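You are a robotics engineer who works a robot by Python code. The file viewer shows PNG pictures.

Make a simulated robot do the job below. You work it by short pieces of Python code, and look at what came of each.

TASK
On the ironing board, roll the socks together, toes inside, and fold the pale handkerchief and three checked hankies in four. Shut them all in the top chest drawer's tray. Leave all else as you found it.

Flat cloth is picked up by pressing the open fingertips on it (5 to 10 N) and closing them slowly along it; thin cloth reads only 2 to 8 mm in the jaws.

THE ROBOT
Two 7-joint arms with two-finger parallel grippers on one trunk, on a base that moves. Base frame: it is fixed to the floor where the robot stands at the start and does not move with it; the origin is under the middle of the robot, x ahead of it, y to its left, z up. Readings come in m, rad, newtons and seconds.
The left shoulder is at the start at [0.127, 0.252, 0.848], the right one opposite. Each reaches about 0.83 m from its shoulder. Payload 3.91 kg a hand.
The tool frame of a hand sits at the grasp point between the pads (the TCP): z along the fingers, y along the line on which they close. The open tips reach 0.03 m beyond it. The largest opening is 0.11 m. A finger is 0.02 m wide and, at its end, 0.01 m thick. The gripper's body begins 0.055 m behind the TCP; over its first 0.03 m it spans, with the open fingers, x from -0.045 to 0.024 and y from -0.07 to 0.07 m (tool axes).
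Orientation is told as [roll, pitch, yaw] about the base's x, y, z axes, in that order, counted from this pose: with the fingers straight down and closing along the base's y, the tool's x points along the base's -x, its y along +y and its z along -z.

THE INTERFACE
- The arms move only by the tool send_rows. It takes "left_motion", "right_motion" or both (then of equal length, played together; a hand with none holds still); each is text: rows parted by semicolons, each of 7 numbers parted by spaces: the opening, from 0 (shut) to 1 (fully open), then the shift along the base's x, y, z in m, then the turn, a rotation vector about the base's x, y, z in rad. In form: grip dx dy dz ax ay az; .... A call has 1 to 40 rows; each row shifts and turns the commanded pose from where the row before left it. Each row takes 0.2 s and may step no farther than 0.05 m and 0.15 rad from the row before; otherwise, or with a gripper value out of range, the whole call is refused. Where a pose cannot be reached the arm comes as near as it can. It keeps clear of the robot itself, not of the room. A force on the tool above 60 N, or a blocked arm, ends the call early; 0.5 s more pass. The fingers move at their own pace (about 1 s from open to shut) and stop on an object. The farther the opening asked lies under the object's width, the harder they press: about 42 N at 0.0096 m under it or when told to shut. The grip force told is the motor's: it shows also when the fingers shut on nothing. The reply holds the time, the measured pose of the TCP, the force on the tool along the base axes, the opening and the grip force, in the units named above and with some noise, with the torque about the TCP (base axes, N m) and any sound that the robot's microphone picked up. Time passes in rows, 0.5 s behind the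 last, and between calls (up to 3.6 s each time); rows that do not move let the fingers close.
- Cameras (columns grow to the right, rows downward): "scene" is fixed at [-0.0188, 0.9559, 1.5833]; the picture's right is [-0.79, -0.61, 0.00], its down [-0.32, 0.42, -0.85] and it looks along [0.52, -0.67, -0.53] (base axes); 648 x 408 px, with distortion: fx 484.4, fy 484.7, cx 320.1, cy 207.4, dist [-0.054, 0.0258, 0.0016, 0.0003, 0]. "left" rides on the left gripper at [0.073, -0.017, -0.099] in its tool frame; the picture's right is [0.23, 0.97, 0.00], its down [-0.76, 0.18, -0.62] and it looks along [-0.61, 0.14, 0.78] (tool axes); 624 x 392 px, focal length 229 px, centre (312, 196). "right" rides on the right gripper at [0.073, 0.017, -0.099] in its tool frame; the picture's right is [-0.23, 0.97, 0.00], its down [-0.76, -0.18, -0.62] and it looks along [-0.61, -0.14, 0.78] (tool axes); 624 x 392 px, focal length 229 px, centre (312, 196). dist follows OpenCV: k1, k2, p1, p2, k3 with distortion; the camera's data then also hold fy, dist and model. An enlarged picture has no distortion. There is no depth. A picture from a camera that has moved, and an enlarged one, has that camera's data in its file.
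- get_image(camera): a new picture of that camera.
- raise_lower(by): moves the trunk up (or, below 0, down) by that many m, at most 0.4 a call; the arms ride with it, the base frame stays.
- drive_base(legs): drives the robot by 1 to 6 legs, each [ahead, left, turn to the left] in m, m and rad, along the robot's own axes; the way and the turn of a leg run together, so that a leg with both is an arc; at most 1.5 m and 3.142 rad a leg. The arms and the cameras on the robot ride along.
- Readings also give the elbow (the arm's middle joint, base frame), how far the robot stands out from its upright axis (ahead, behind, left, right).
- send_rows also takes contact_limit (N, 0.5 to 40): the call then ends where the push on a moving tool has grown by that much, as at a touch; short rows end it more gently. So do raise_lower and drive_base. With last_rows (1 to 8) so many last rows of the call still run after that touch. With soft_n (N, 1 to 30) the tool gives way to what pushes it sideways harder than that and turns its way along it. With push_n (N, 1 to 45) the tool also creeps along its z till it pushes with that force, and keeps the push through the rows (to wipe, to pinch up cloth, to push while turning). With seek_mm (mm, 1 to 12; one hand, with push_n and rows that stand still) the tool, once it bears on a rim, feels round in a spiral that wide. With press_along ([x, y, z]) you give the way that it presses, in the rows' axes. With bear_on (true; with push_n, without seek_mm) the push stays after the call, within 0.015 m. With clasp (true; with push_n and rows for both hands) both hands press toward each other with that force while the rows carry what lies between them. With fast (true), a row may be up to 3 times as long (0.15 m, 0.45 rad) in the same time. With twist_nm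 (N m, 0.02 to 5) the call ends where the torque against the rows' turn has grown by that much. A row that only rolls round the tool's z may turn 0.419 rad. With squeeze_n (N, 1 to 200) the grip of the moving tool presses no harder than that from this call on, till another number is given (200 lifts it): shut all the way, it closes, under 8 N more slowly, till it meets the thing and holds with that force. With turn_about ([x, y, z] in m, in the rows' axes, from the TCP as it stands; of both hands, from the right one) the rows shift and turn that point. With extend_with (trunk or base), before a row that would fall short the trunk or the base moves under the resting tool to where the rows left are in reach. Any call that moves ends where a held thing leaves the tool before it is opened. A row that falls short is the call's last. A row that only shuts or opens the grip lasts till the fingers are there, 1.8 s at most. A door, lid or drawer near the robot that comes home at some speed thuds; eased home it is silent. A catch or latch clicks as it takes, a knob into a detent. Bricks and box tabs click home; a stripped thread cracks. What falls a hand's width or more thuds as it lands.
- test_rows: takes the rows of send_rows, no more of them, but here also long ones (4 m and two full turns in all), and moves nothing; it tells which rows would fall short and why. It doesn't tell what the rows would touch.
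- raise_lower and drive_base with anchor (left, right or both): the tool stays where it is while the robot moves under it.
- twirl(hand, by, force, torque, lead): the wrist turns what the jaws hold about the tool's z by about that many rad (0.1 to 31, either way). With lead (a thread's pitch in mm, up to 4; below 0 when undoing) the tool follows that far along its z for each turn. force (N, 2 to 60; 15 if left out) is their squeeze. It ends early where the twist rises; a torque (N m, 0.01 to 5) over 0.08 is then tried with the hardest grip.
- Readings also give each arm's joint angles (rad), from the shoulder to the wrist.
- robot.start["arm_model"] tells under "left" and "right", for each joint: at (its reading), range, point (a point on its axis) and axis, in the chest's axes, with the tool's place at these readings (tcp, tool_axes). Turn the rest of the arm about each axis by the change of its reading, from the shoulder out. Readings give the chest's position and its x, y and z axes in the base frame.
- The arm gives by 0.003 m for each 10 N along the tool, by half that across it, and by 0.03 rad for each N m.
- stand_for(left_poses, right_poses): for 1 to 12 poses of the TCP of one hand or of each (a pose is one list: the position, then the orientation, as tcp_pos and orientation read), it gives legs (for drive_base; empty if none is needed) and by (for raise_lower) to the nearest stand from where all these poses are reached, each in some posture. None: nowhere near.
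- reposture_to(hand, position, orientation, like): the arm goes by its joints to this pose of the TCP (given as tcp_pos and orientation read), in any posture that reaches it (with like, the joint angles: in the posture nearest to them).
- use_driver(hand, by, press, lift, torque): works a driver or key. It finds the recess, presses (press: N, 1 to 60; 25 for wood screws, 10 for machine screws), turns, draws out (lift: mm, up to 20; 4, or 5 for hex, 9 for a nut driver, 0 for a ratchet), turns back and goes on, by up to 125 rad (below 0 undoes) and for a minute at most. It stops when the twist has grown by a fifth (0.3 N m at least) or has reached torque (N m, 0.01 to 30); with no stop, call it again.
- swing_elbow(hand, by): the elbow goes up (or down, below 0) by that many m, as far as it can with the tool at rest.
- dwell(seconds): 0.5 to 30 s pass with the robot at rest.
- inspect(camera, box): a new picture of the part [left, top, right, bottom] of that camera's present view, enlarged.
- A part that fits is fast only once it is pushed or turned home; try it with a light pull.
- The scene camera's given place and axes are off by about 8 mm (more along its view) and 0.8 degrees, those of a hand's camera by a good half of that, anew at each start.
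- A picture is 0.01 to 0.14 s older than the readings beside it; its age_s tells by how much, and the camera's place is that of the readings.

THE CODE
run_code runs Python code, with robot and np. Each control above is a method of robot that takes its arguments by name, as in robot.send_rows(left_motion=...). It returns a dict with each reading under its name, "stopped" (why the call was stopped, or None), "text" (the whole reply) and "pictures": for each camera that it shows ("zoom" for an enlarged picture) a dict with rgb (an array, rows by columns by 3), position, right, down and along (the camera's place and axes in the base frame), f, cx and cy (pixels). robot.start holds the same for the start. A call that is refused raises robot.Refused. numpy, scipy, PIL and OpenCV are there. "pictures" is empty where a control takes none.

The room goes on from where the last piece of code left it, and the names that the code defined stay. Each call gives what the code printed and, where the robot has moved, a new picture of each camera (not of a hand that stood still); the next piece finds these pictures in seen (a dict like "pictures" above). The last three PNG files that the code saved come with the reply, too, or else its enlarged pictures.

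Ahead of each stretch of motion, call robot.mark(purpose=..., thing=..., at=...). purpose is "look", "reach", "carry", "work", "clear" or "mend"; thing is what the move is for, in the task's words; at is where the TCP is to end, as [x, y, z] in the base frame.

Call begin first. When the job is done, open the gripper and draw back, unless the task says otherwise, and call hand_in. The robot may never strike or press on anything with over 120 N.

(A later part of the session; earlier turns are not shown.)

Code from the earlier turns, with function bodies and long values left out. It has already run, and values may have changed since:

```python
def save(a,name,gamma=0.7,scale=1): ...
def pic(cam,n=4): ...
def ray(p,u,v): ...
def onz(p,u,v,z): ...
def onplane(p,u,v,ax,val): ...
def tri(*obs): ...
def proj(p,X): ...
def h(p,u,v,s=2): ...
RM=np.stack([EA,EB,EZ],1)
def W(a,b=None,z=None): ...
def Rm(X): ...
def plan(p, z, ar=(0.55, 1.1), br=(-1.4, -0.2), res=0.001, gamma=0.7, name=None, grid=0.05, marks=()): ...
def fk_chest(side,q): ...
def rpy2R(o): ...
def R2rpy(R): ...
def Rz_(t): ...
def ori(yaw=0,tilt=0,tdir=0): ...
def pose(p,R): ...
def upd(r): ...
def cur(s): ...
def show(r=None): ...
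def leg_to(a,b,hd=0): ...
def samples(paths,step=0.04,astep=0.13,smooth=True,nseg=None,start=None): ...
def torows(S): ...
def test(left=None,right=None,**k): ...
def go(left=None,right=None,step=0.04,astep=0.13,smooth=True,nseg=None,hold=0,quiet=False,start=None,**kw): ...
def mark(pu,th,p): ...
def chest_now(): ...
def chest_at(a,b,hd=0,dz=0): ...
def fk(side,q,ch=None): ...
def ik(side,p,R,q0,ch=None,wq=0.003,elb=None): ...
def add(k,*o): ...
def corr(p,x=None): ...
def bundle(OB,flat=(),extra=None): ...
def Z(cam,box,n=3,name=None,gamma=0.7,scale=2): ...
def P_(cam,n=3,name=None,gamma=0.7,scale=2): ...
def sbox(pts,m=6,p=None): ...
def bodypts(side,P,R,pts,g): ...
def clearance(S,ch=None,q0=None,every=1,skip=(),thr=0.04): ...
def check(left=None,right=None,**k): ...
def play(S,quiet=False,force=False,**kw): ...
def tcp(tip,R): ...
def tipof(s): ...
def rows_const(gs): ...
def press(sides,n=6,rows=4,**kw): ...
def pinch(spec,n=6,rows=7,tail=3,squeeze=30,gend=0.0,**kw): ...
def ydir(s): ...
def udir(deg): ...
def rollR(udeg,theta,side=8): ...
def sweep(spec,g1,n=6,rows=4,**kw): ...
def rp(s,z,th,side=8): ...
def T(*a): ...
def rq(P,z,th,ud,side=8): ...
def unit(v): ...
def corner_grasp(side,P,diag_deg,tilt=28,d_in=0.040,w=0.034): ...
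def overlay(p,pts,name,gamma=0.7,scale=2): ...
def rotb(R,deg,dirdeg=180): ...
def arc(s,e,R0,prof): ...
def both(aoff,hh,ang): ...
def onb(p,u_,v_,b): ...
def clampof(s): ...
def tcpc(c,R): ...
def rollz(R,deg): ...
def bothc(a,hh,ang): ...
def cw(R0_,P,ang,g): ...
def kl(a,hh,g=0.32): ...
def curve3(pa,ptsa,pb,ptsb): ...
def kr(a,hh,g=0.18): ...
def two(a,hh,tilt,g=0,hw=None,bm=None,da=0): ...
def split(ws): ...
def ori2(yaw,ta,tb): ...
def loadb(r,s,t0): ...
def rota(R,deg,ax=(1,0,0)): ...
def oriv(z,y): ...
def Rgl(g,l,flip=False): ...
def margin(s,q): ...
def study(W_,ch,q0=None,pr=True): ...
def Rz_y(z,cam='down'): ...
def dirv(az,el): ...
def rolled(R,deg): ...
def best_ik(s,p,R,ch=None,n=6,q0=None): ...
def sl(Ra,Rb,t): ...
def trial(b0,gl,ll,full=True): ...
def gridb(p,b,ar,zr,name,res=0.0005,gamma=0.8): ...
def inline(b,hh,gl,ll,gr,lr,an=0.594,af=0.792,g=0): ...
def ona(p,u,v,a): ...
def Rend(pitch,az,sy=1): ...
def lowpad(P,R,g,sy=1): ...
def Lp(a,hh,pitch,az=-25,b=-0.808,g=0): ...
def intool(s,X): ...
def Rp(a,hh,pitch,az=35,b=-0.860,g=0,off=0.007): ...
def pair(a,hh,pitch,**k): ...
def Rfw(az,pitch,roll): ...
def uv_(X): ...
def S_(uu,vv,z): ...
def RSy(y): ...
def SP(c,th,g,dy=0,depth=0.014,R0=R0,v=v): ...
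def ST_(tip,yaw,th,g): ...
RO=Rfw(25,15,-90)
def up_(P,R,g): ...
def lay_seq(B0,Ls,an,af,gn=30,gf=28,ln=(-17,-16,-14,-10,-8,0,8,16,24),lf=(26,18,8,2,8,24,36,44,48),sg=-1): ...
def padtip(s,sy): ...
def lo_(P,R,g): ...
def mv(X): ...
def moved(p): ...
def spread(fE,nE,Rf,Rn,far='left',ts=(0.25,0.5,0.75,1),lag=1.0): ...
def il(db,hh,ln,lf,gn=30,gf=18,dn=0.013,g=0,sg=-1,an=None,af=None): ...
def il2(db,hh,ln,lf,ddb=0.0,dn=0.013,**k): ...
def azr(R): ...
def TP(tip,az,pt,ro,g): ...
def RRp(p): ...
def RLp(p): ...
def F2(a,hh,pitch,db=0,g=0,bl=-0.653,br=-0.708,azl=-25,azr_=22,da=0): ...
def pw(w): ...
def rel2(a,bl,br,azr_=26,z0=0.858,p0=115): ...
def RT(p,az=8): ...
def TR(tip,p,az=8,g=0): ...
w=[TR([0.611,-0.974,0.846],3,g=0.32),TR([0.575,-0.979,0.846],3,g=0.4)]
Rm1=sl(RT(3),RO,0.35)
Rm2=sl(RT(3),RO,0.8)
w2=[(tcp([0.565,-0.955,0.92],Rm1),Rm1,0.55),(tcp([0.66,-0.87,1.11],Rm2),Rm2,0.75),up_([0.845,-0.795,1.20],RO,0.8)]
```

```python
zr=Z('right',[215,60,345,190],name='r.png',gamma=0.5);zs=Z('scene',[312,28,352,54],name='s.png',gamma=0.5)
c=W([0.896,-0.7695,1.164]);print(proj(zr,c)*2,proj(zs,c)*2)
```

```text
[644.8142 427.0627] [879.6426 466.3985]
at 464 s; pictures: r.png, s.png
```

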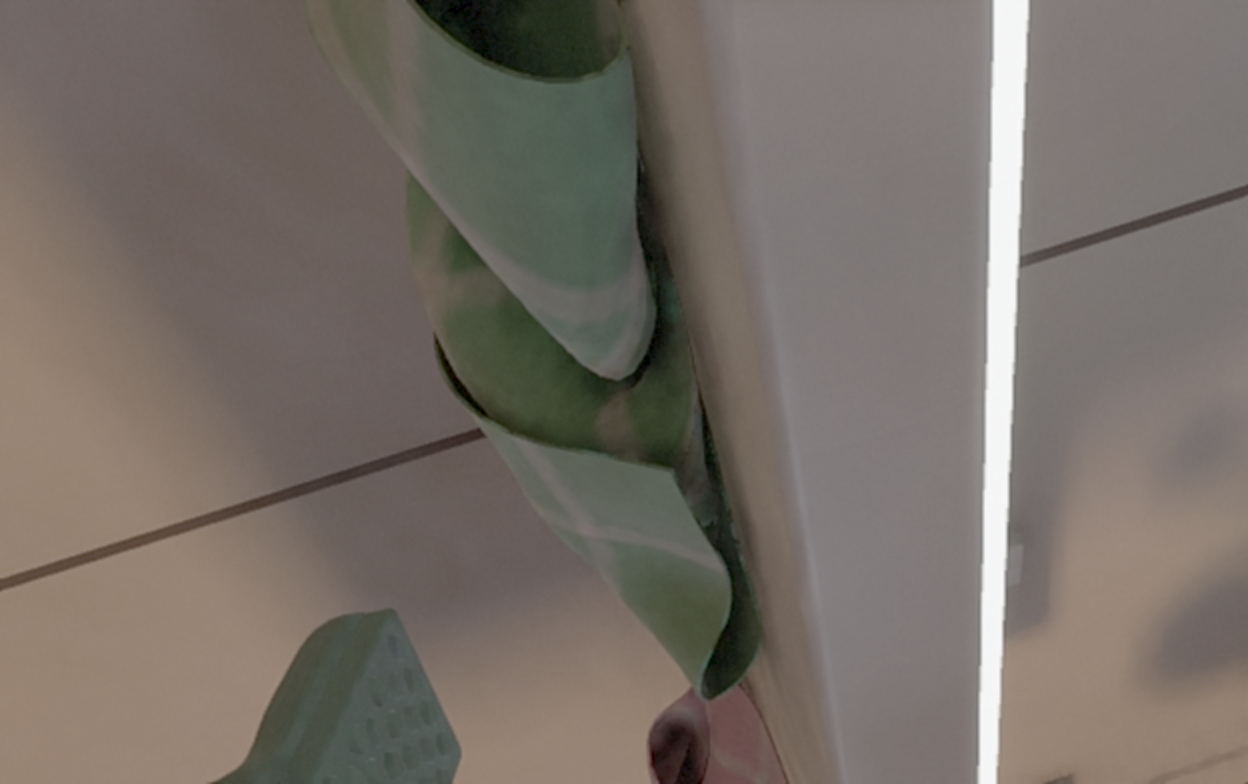

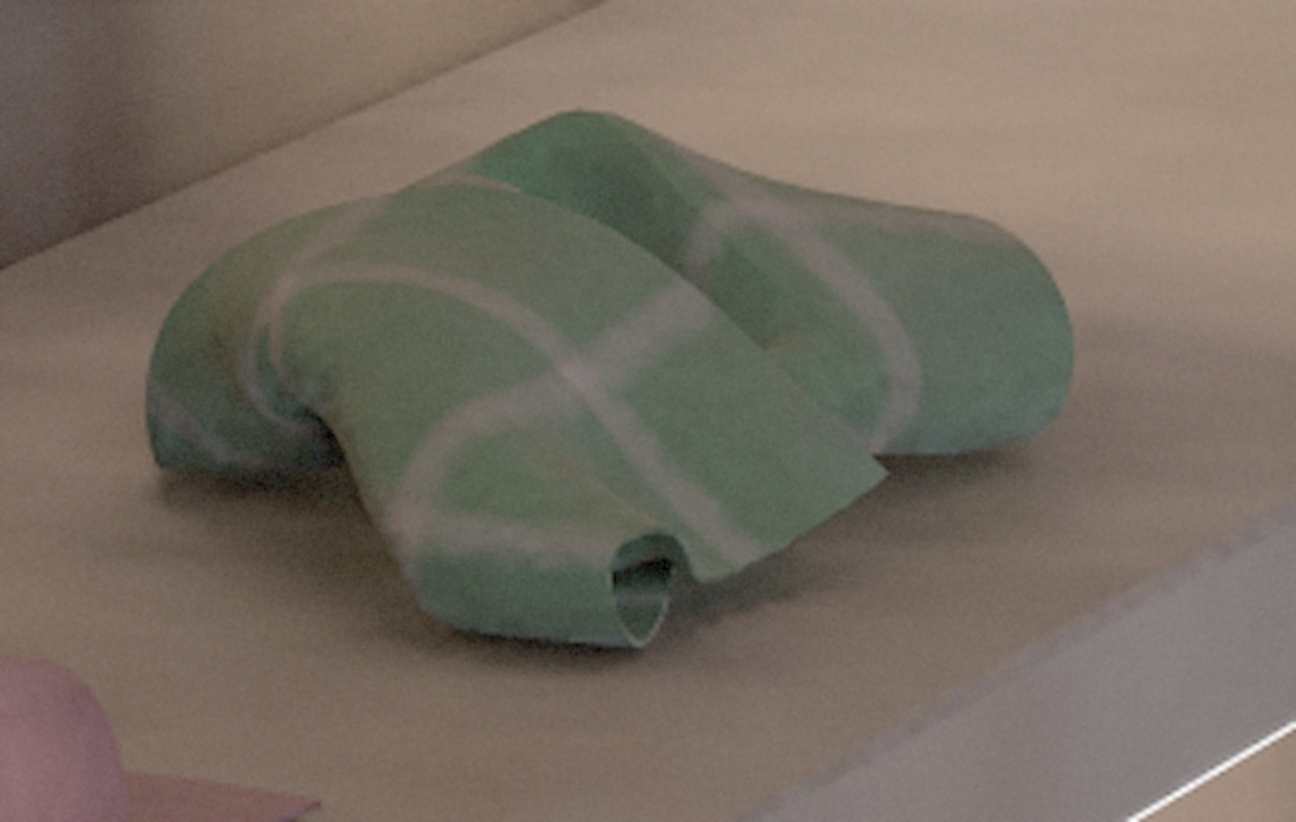

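```python
print('corner',T(h(zr,673,468),h(zs,888,472)))
print('edge stripe',T(h(zr,722,560),h(zs,745,563)))
print('side stripe',T(h(zr,510,432),h(zs,700,298)))
print('cross',T(h(zr,585,530),h(zs,578,372)))
print('tube',T(h(zr,712,698),h(zs,612,560)))
print('right lump',T(h(zr,560,80),h(zs,1072,340)))
print('shelf edge',[ona(zr,u/2,v/2,0.865).round(4) for u,v in ((745,100),(800,500),(835,770))], [ona(zr,u/2,v/2,0.865).round(4) for u,v in ((995,100),(985,600))])
print(Rm(zr['position']))
```

```text
corner (array([ 0.8926, -0.7642,  1.1634]), [0.0014, 0.0014])
edge stripe (array([ 0.8981, -0.7339,  1.1588]), [0.001, 0.001])
side stripe (array([ 0.9153, -0.7583,  1.1834]), [0.0004, 0.0004])
cross (array([ 0.9181, -0.7291,  1.1792]), [0.0015, 0.0015])
tube (array([ 0.8987, -0.6952,  1.1671]), [0.001, 0.001])
right lump (array([ 0.8934, -0.8247,  1.1653]), [0.0029, 0.0029])
shelf edge [array([ 0.865 , -0.8352,  1.149 ]), array([ 0.865 , -0.7806,  1.1499]), array([ 0.865 , -0.7119,  1.1515])] [array([ 0.865 , -0.8271,  1.1244]), array([ 0.865 , -0.7455,  1.1245])]
[ 0.7511 -0.9159  1.1739]
at 464 s; pictures: none, as the robot has not moved
```

```python
mark('reach','green checked hanky',up_([0.909,-0.751,1.158],RO,0.8)[0])
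w=[up_([0.88,-0.765,1.19],RO,0.8),up_([0.909,-0.751,1.186],RO,0.8),up_([0.909,-0.751,1.166],RO,0.8)]
r=go(right=w,step=0.025,quiet=True)
r=go(right=[up_([0.909,-0.751,1.151],RO,0.8)],step=0.005,contact_limit=2)
print(padtip('right',-1))
zr=Z('right',[215,80,365,210],name='r.png',gamma=0.5);zs=Z('scene',[312,24,362,56],name='s.png',gamma=0.5)
```

```text
t 466.1 stopped stopped in row 3 (right hand): the force on the tool changed by as much as was asked; the commanded pose now lies on the row's line, as far along as the tool got
l [ 0.6872 -0.5274  1.0402] z [ 0.1  -0.74 -0.67] y [-0.99 -0.14  0.  ] F [0.1 1.3 0.8] w 0.032 g 0.2 q [ 0.8   0.61 -0.31  1.89  1.4  -1.5   2.52] elb [ 0.44 -0.24  1.01]
r [ 0.8721 -0.7676  1.1238] z [ 0.88  0.41 -0.26] y [-0.24 -0.11 -0.97] F [ 0.1 -0.5  2.6] w 0.0886 g 0.2 q [ 1.59  0.42 -1.4   1.39  0.48 -0.48 -0.65] elb [ 0.47 -1.05  1.17]
base [ 0.1911 -0.6456] -7.8 chest [ 0.1961 -0.6469  1.2385] bow 13.8 out [0.74, 0.28, 0.51, 0.43] travel [-0.487, 0.028]
NOTE: ["right joints allow a turn about the tool's z of: [3.665, -4.189]", "stopped in row 3 (right hand): the force on the tool changed by as much as was asked; the commanded pose now lies on the row's line, as far along as the tool got"]
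[ 0.9088 -0.7505  1.1587]
at 466 s; pictures: scene, right, r.png, s.png
```

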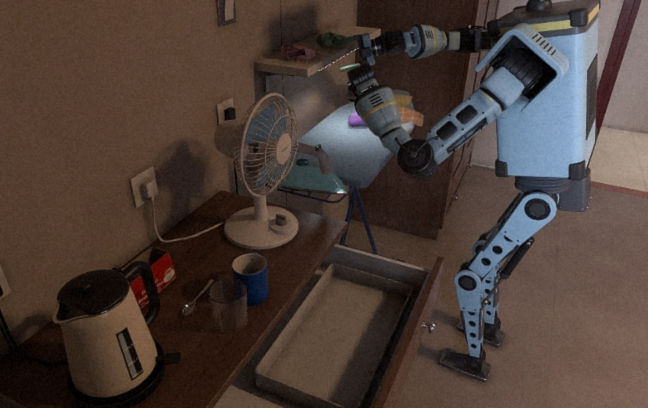

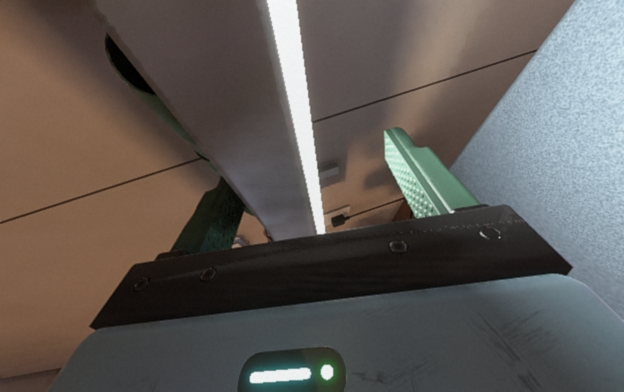

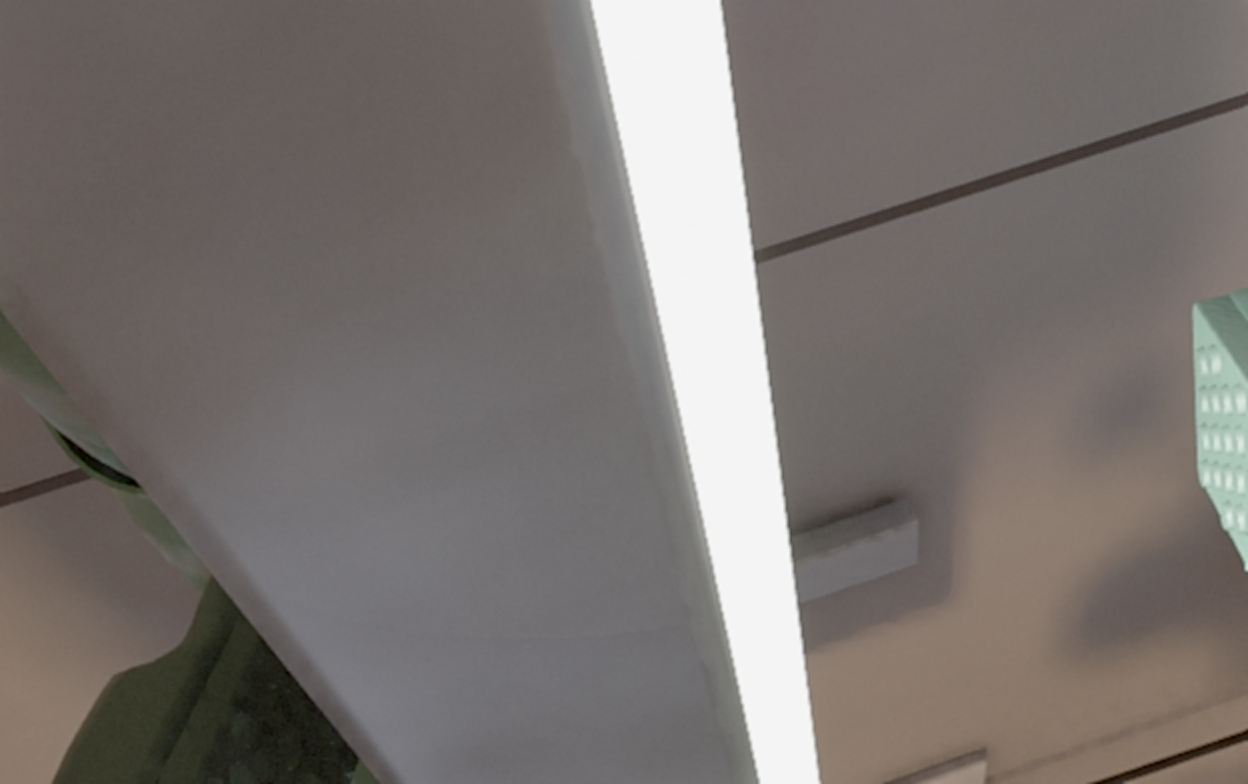

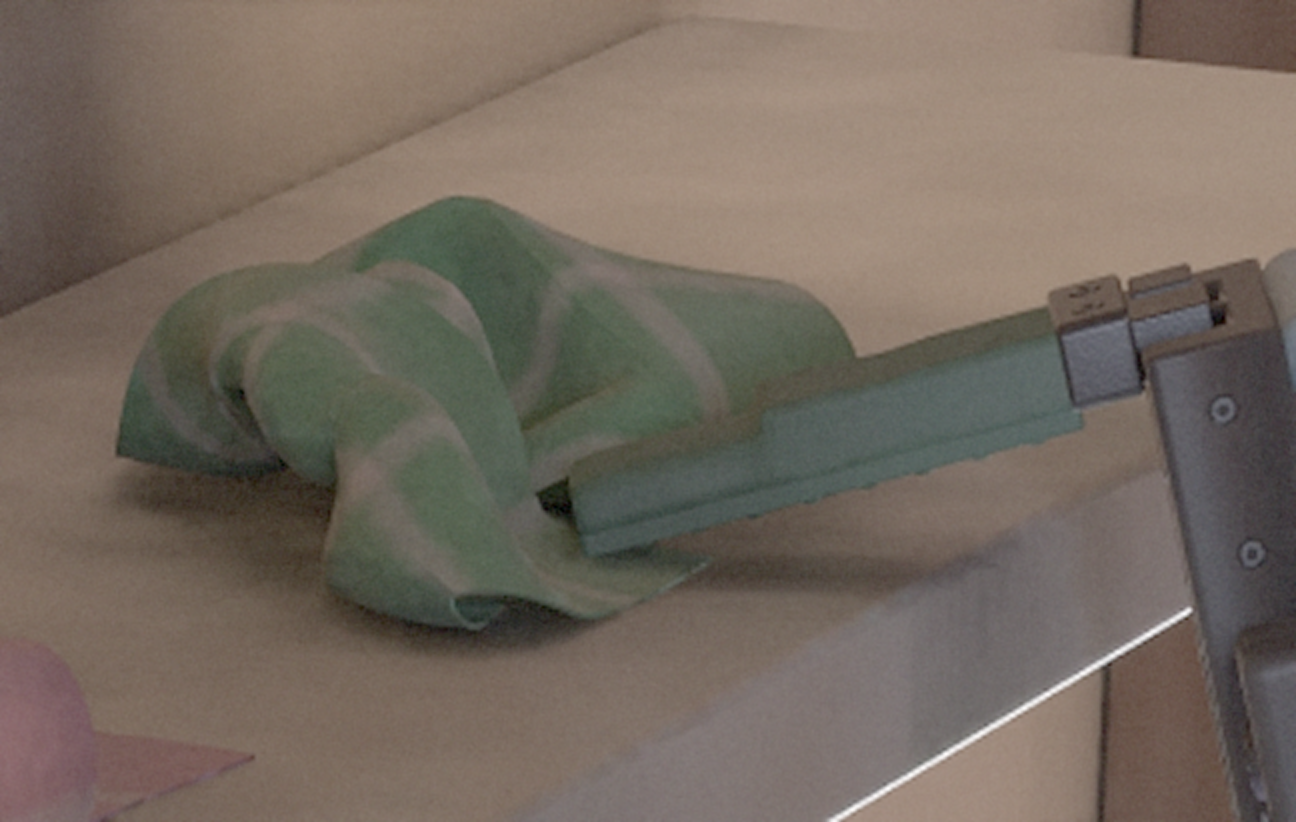

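```python
print(Rm(onz(zs,708/2,563/2,1.154)),Rm(onz(zs,600/2,618/2,1.153)),Rm(onz(zs,590/2,555/2,1.156)))
mark('work','green checked hanky',up_([0.866,-0.751,1.158],RO,0.8)[0])
r=go(right=[up_([0.867,-0.751,1.158],RO,0.8)],step=0.008,push_n=2.5,press_along=[0,0,-1])
print(padtip('right',-1))
zr=Z('right',[190,100,340,230],name='r.png',gamma=0.5);zs=Z('scene',[318,24,368,56],name='s.png',gamma=0.5)
```

```text
[ 0.8932 -0.7627  1.154 ] [ 0.8959 -0.7286  1.153 ] [ 0.9073 -0.7514  1.156 ]
t 467.7 stopped None
l [ 0.6872 -0.5274  1.0405] z [ 0.1  -0.74 -0.67] y [-0.99 -0.13  0.  ] F [0.1 1.1 0.7] w 0.032 g 0.0 q [ 0.8   0.61 -0.31  1.89  1.4  -1.5   2.52] elb [ 0.44 -0.24  1.01]
r [ 0.8305 -0.7681  1.1225] z [ 0.88  0.41 -0.26] y [-0.24 -0.11 -0.97] F [0.2 0.1 3.6] w 0.0886 g 1.1 q [ 1.52  0.5  -1.35  1.6   0.38 -0.59 -0.59] elb [ 0.46 -1.07  1.15]
base [ 0.1911 -0.6456] -7.8 chest [ 0.196  -0.6469  1.2386] bow 13.8 out [0.7, 0.28, 0.51, 0.46] travel [-0.487, 0.028]
NOTE: ["right joints allow a turn about the tool's z of: [3.491, -4.189]"]
[ 0.8672 -0.7509  1.1574]
at 468 s; pictures: scene, right, r.png, s.png
```

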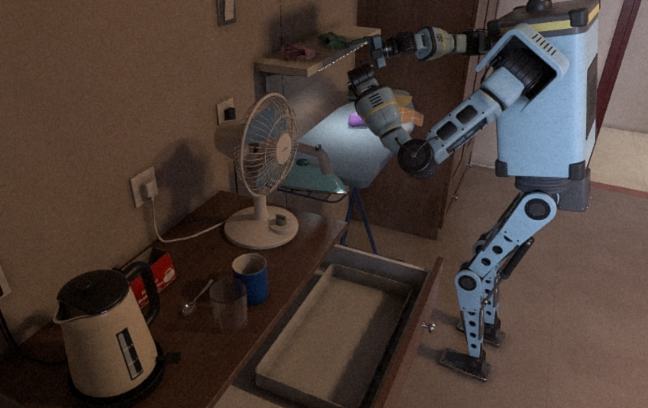

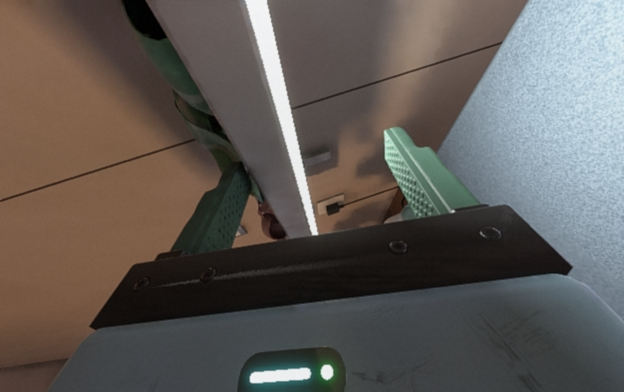

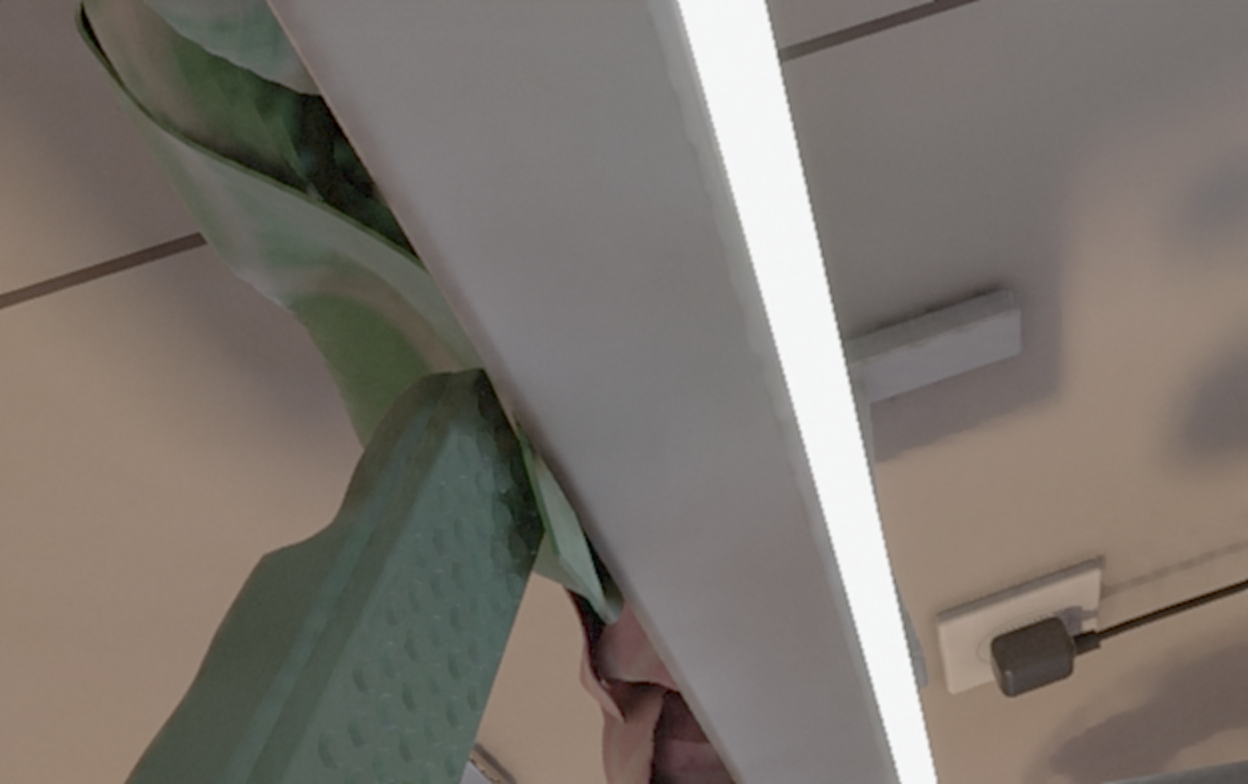

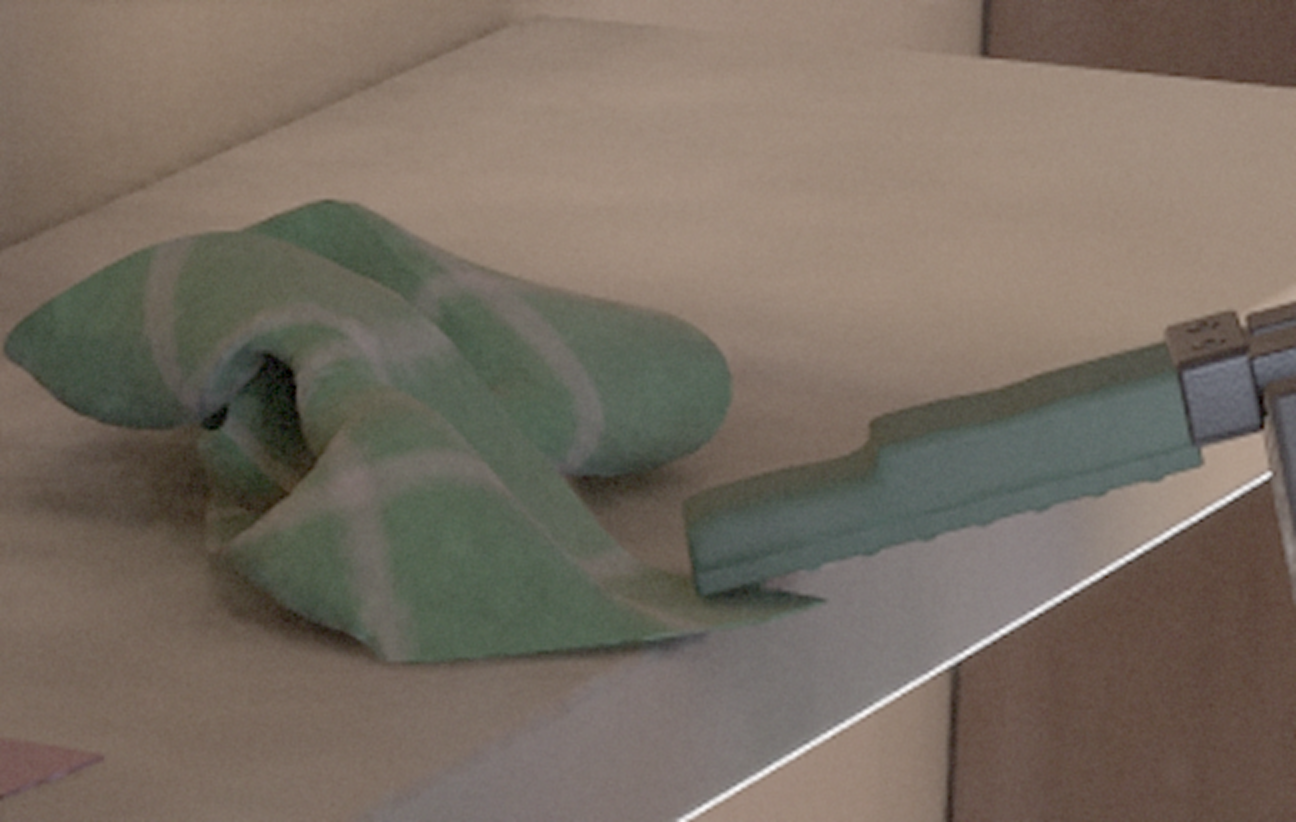

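```python
print('corner',T(h(zr,533,460),h(zs,826,601)),Rm(onz(zs,826/2,601/2,1.153)),Rm(onz(zs,826/2,601/2,1.150)))
print('edge',Rm(onz(zs,700/2,636/2,1.152)),Rm(onz(zs,390/2,662/2,1.152)),'finger',Rm(onz(zs,700/2,597/2,1.155)))
print('shelf edge',Rm(onz(zs,570/2,695/2,1.151)),Rm(onz(zs,400/2,800/2,1.151)))
zr2=Z('right',[230,150,280,200],name='r.png',gamma=0.45)
```

```text
corner (array([ 0.8527, -0.7677,  1.1511]), [0.0007, 0.0007]) [ 0.8507 -0.7629  1.153 ] [ 0.8553 -0.7749  1.15  ]
edge [ 0.8608 -0.739   1.152 ] [ 0.8948 -0.7046  1.152 ] finger [ 0.8649 -0.7489  1.155 ]
shelf edge [ 0.8659 -0.7024  1.151 ] [ 0.8642 -0.6374  1.151 ]
at 468 s; pictures: r.png
```

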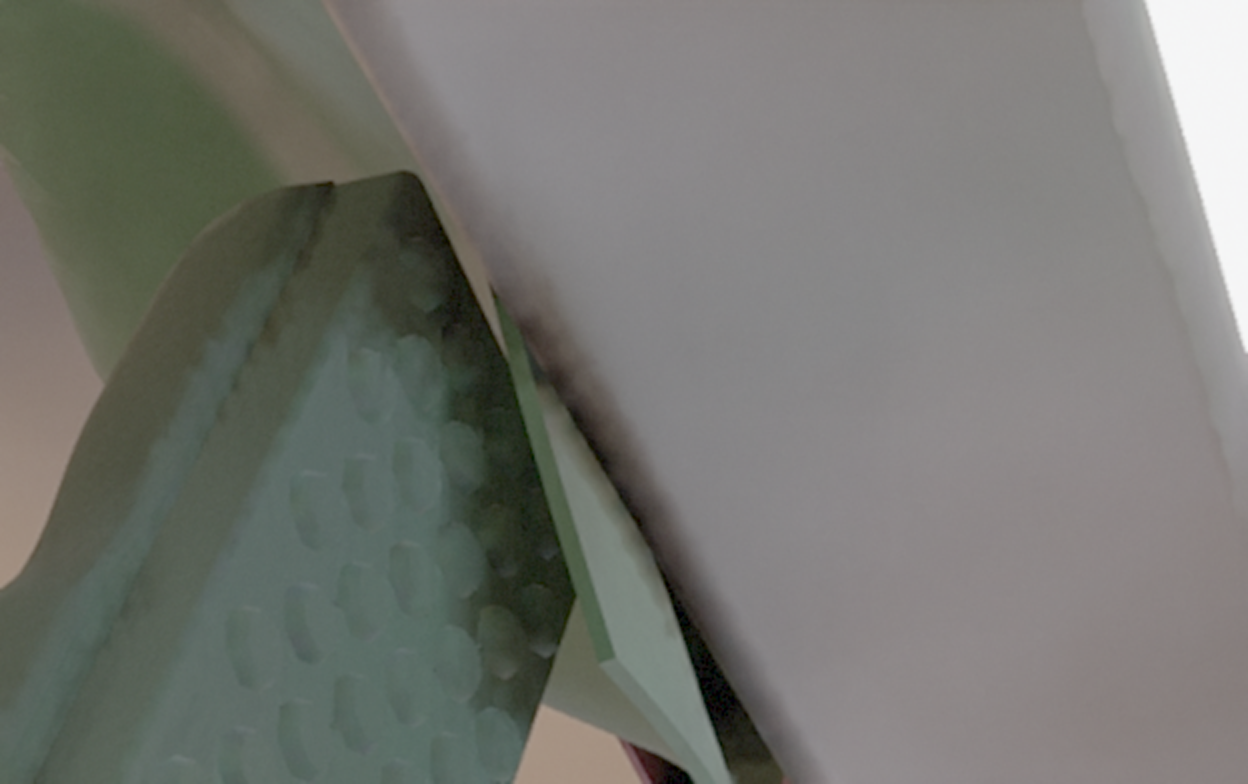

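```python
r=go(right=[up_([0.870,-0.751,1.167],RO,0.8),up_([0.883,-0.750,1.165],RO,0.8),up_([0.883,-0.750,1.1575],RO,0.8)],step=0.012,quiet=True)
r=go(right=[up_([0.867,-0.750,1.1575],RO,0.8)],step=0.006,push_n=2.5,press_along=[0,0,-1])
print(padtip('right',-1))
zr=Z('right',[190,100,340,230],name='r.png',gamma=0.5);zs=Z('scene',[318,24,368,56],name='s.png',gamma=0.5)
```

```text
t 470.0 stopped None
l [ 0.6872 -0.5272  1.0402] z [ 0.1  -0.74 -0.67] y [-0.99 -0.14  0.  ] F [0.1 1.3 0.4] w 0.032 g 0.2 q [ 0.8   0.61 -0.31  1.89  1.4  -1.5   2.52] elb [ 0.44 -0.24  1.01]
r [ 0.8306 -0.7675  1.1226] z [ 0.88  0.41 -0.26] y [-0.23 -0.11 -0.97] F [0.7 0.1 3.7] w 0.0886 g 1.3 q [ 1.52  0.5  -1.34  1.6   0.38 -0.6  -0.59] elb [ 0.46 -1.07  1.15]
base [ 0.1911 -0.6456] -7.8 chest [ 0.1961 -0.6468  1.2386] bow 13.8 out [0.7, 0.28, 0.51, 0.46] travel [-0.487, 0.028]
NOTE: ["right joints allow a turn about the tool's z of: [3.491, -4.189]"]
[ 0.8672 -0.7505  1.1577]
at 470 s; pictures: scene, r.png, s.png
```

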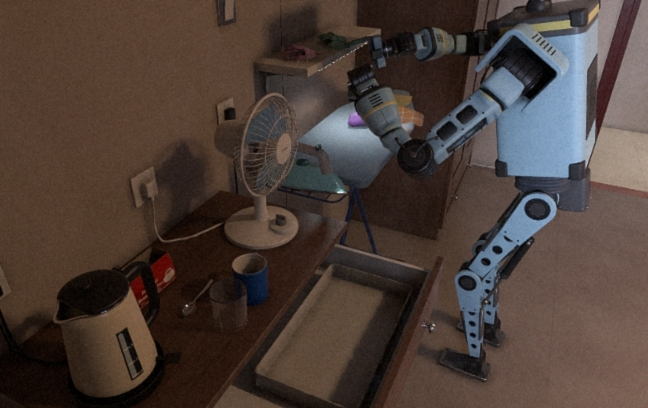

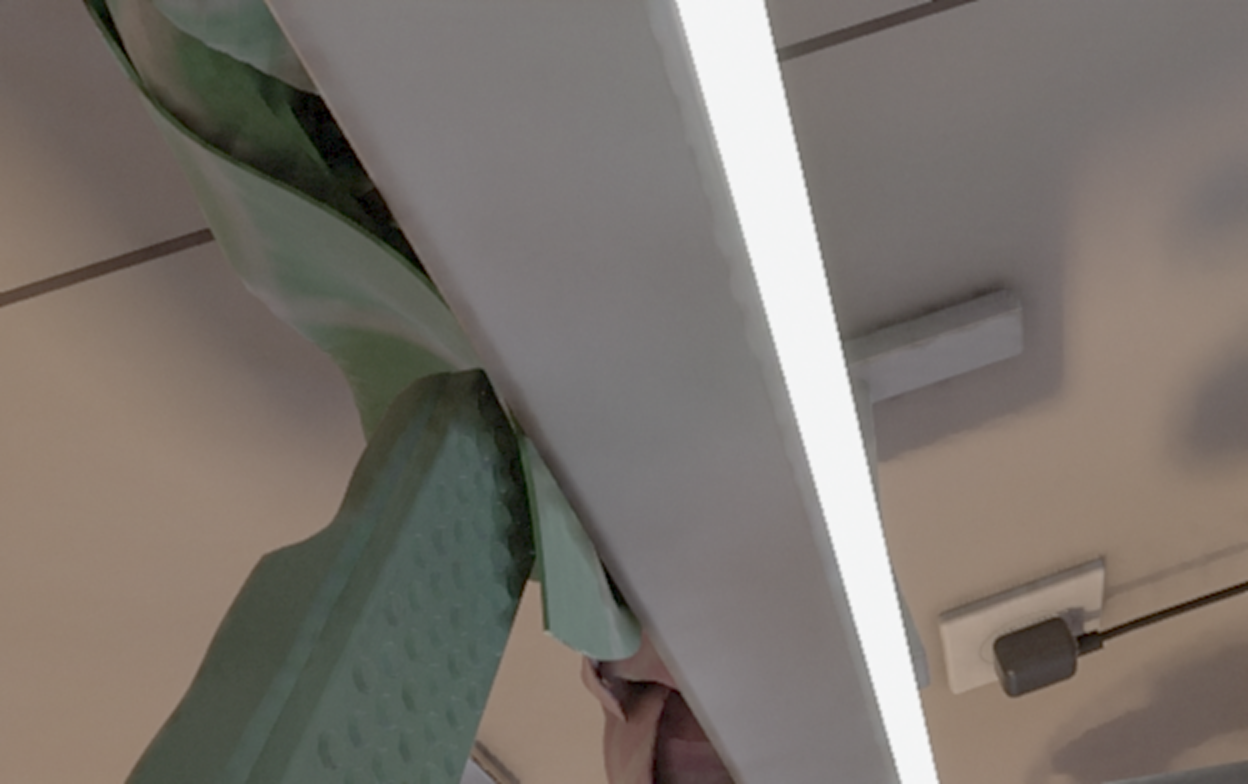

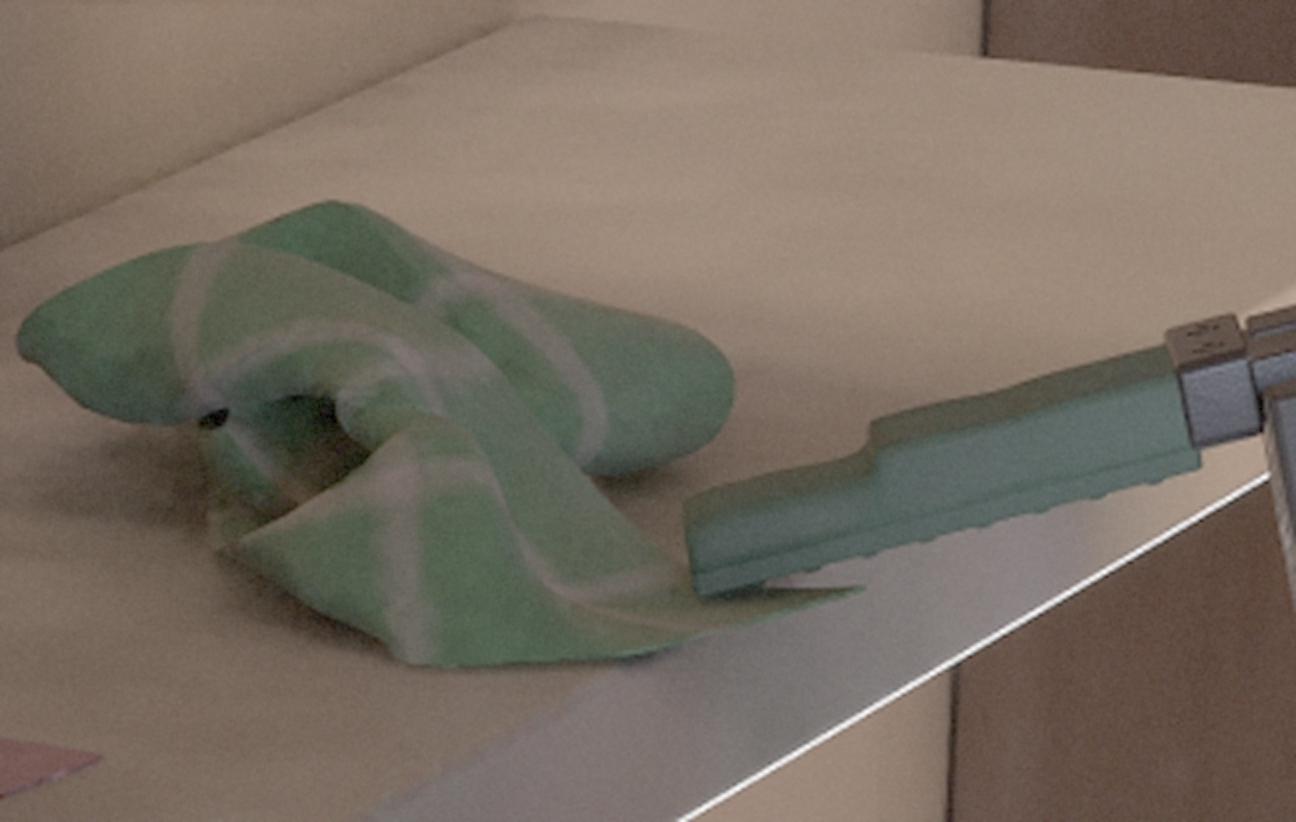

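```python
print('corner',T(h(zr,546,628),h(zs,864,589)))
mark('reach','green checked hanky',up_([0.859,-0.752,1.158],RO,0)[0])
w=[up_([0.866,-0.7505,1.1575],RO,0.35),up_([0.864,-0.751,1.1575],RO,0.2),up_([0.861,-0.7515,1.158],RO,0.07),up_([0.8595,-0.752,1.159],RO,0)]
r=go(right=w,step=0.01,nseg=[4,2,2,1],hold=3)
print(padtip('right',-1))
zr=Z('right',[240,100,390,230],name='r.png',gamma=0.5);zs=Z('scene',[318,24,368,56],name='s.png',gamma=0.5)
```

```text
corner (array([ 0.8421, -0.7555,  1.1563]), [0.0009, 0.0009])
t 472.5 stopped None
l [ 0.6903 -0.528   1.0417] z [ 0.1  -0.74 -0.67] y [-0.99 -0.14  0.  ] F [0.  1.3 0.7] w 0.032 g 0.1 q [ 0.8   0.61 -0.31  1.89  1.4  -1.51  2.52] elb [ 0.45 -0.24  1.01]
r [ 0.8354 -0.7649  1.1513] z [ 0.87  0.41 -0.28] y [-0.26 -0.11 -0.96] F [  0.   -2.2 -36.7] w 0.0304 g 42.2 q [ 1.61  0.5  -1.36  1.6   0.5  -0.64 -0.63] elb [ 0.46 -1.07  1.18]
base [ 0.1911 -0.6456] -7.8 chest [ 0.1997 -0.6479  1.2383] bow 14.0 out [0.69, 0.28, 0.51, 0.46] travel [-0.487, 0.028]
NOTE: ["right joints allow a turn about the tool's z of: [3.665, -4.189]"]
[ 0.8655 -0.7511  1.1574]
at 474 s; pictures: scene, right, r.png, s.png
```

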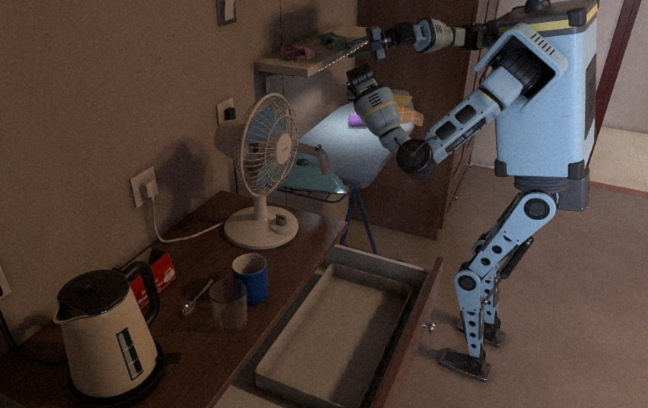

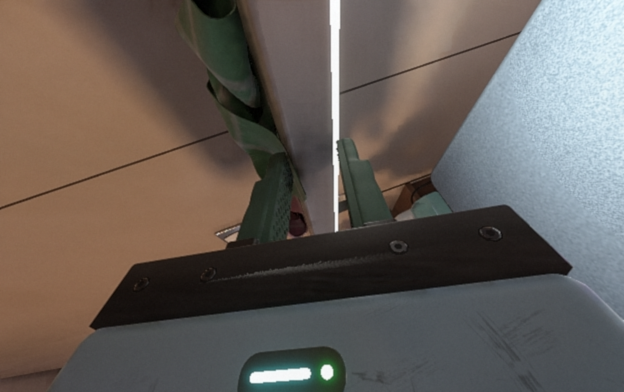

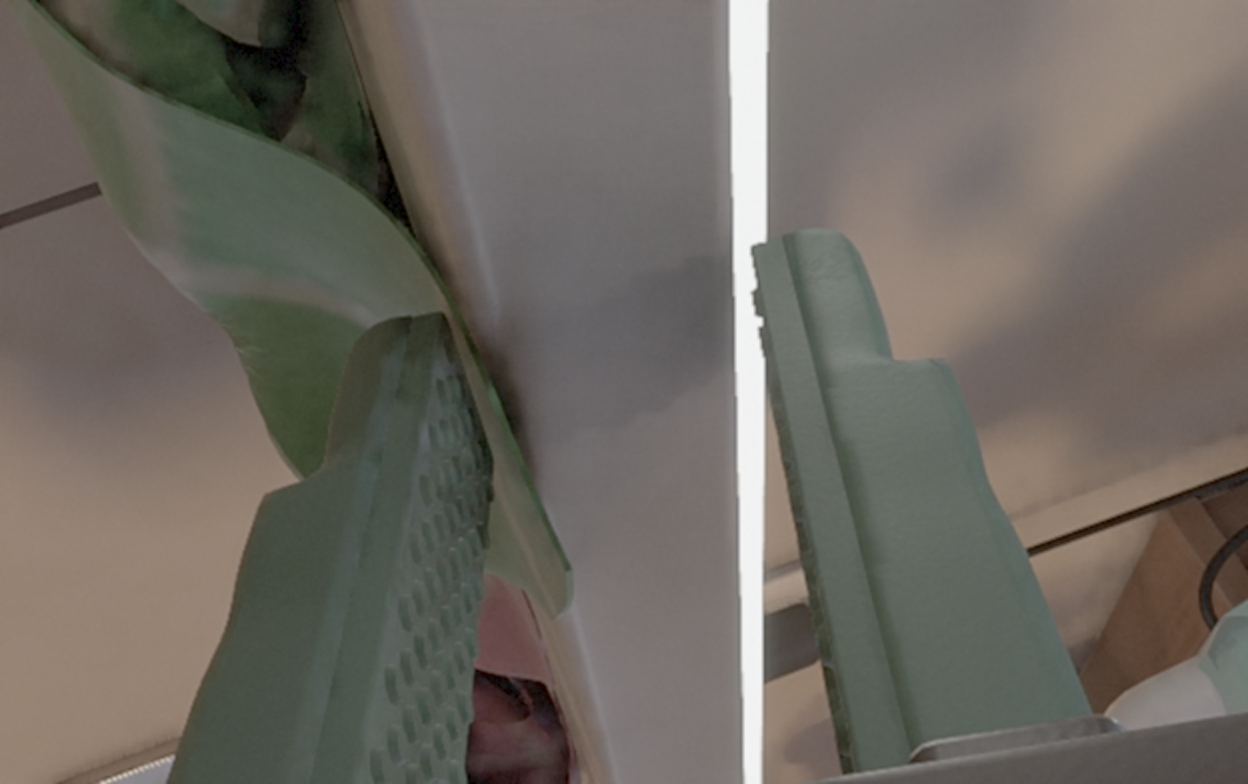

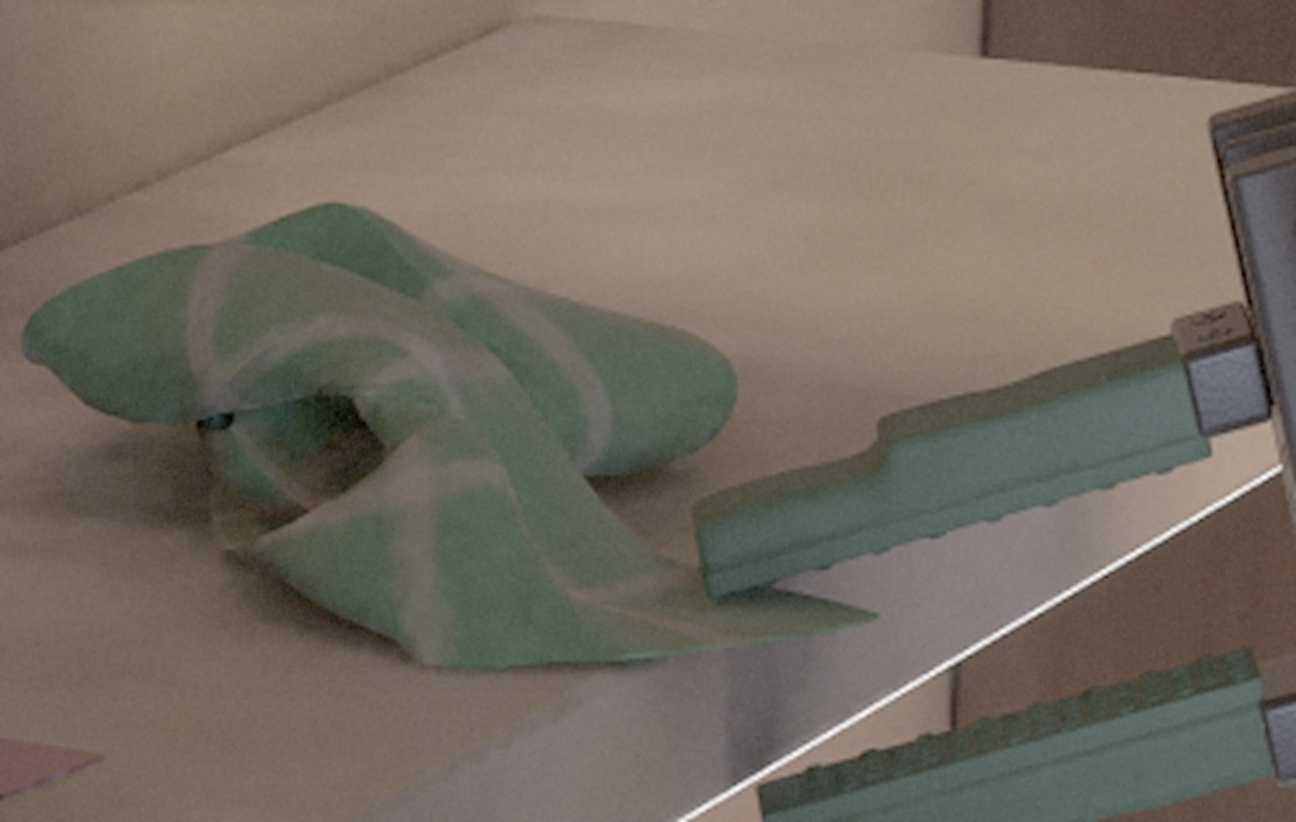

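```python
last=w[-1]
print(Rm(onz(zs,878/2,616/2,1.151)))
mark('mend','green checked hanky',up_([0.855,-0.751,1.160],RO,0)[0])
w=[up_([0.863,-0.7515,1.159],RO,0.36),up_([0.858,-0.751,1.160],RO,0.33),up_([0.856,-0.751,1.161],RO,0.12),up_([0.855,-0.751,1.161],RO,0)]
r=go(right=w,step=0.01,nseg=[3,2,3,1],hold=3,start={'right':last})
print(padtip('right',-1))
zr=Z('right',[240,100,390,230],name='r.png',gamma=0.5);zs=Z('scene',[318,24,368,56],name='s.png',gamma=0.5)
```

```text
[ 0.8436 -0.7659  1.151 ]
t 477.4 stopped None
l [ 0.6873 -0.5273  1.0398] z [ 0.1  -0.74 -0.67] y [-0.99 -0.14  0.  ] F [-0.1  1.2  0.5] w 0.032 g 0.1 q [ 0.8   0.61 -0.31  1.89  1.4  -1.5   2.52] elb [ 0.44 -0.24  1.01]
r [ 0.8285 -0.7628  1.1682] z [ 0.87  0.41 -0.26] y [-0.23 -0.11 -0.97] F [-0.3 -0.   0.7] w 0.0016 g 41.9 q [ 1.62  0.5  -1.35  1.62  0.5  -0.65 -0.63] elb [ 0.46 -1.07  1.18]
base [ 0.1911 -0.6456] -7.8 chest [ 0.1963 -0.647   1.2383] bow 13.8 out [0.68, 0.28, 0.51, 0.46] travel [-0.487, 0.028]
NOTE: ["right joints allow a turn about the tool's z of: [3.665, -4.189]"]
[ 0.8549 -0.7504  1.1611]
at 477 s; pictures: scene, right, r.png, s.png
```

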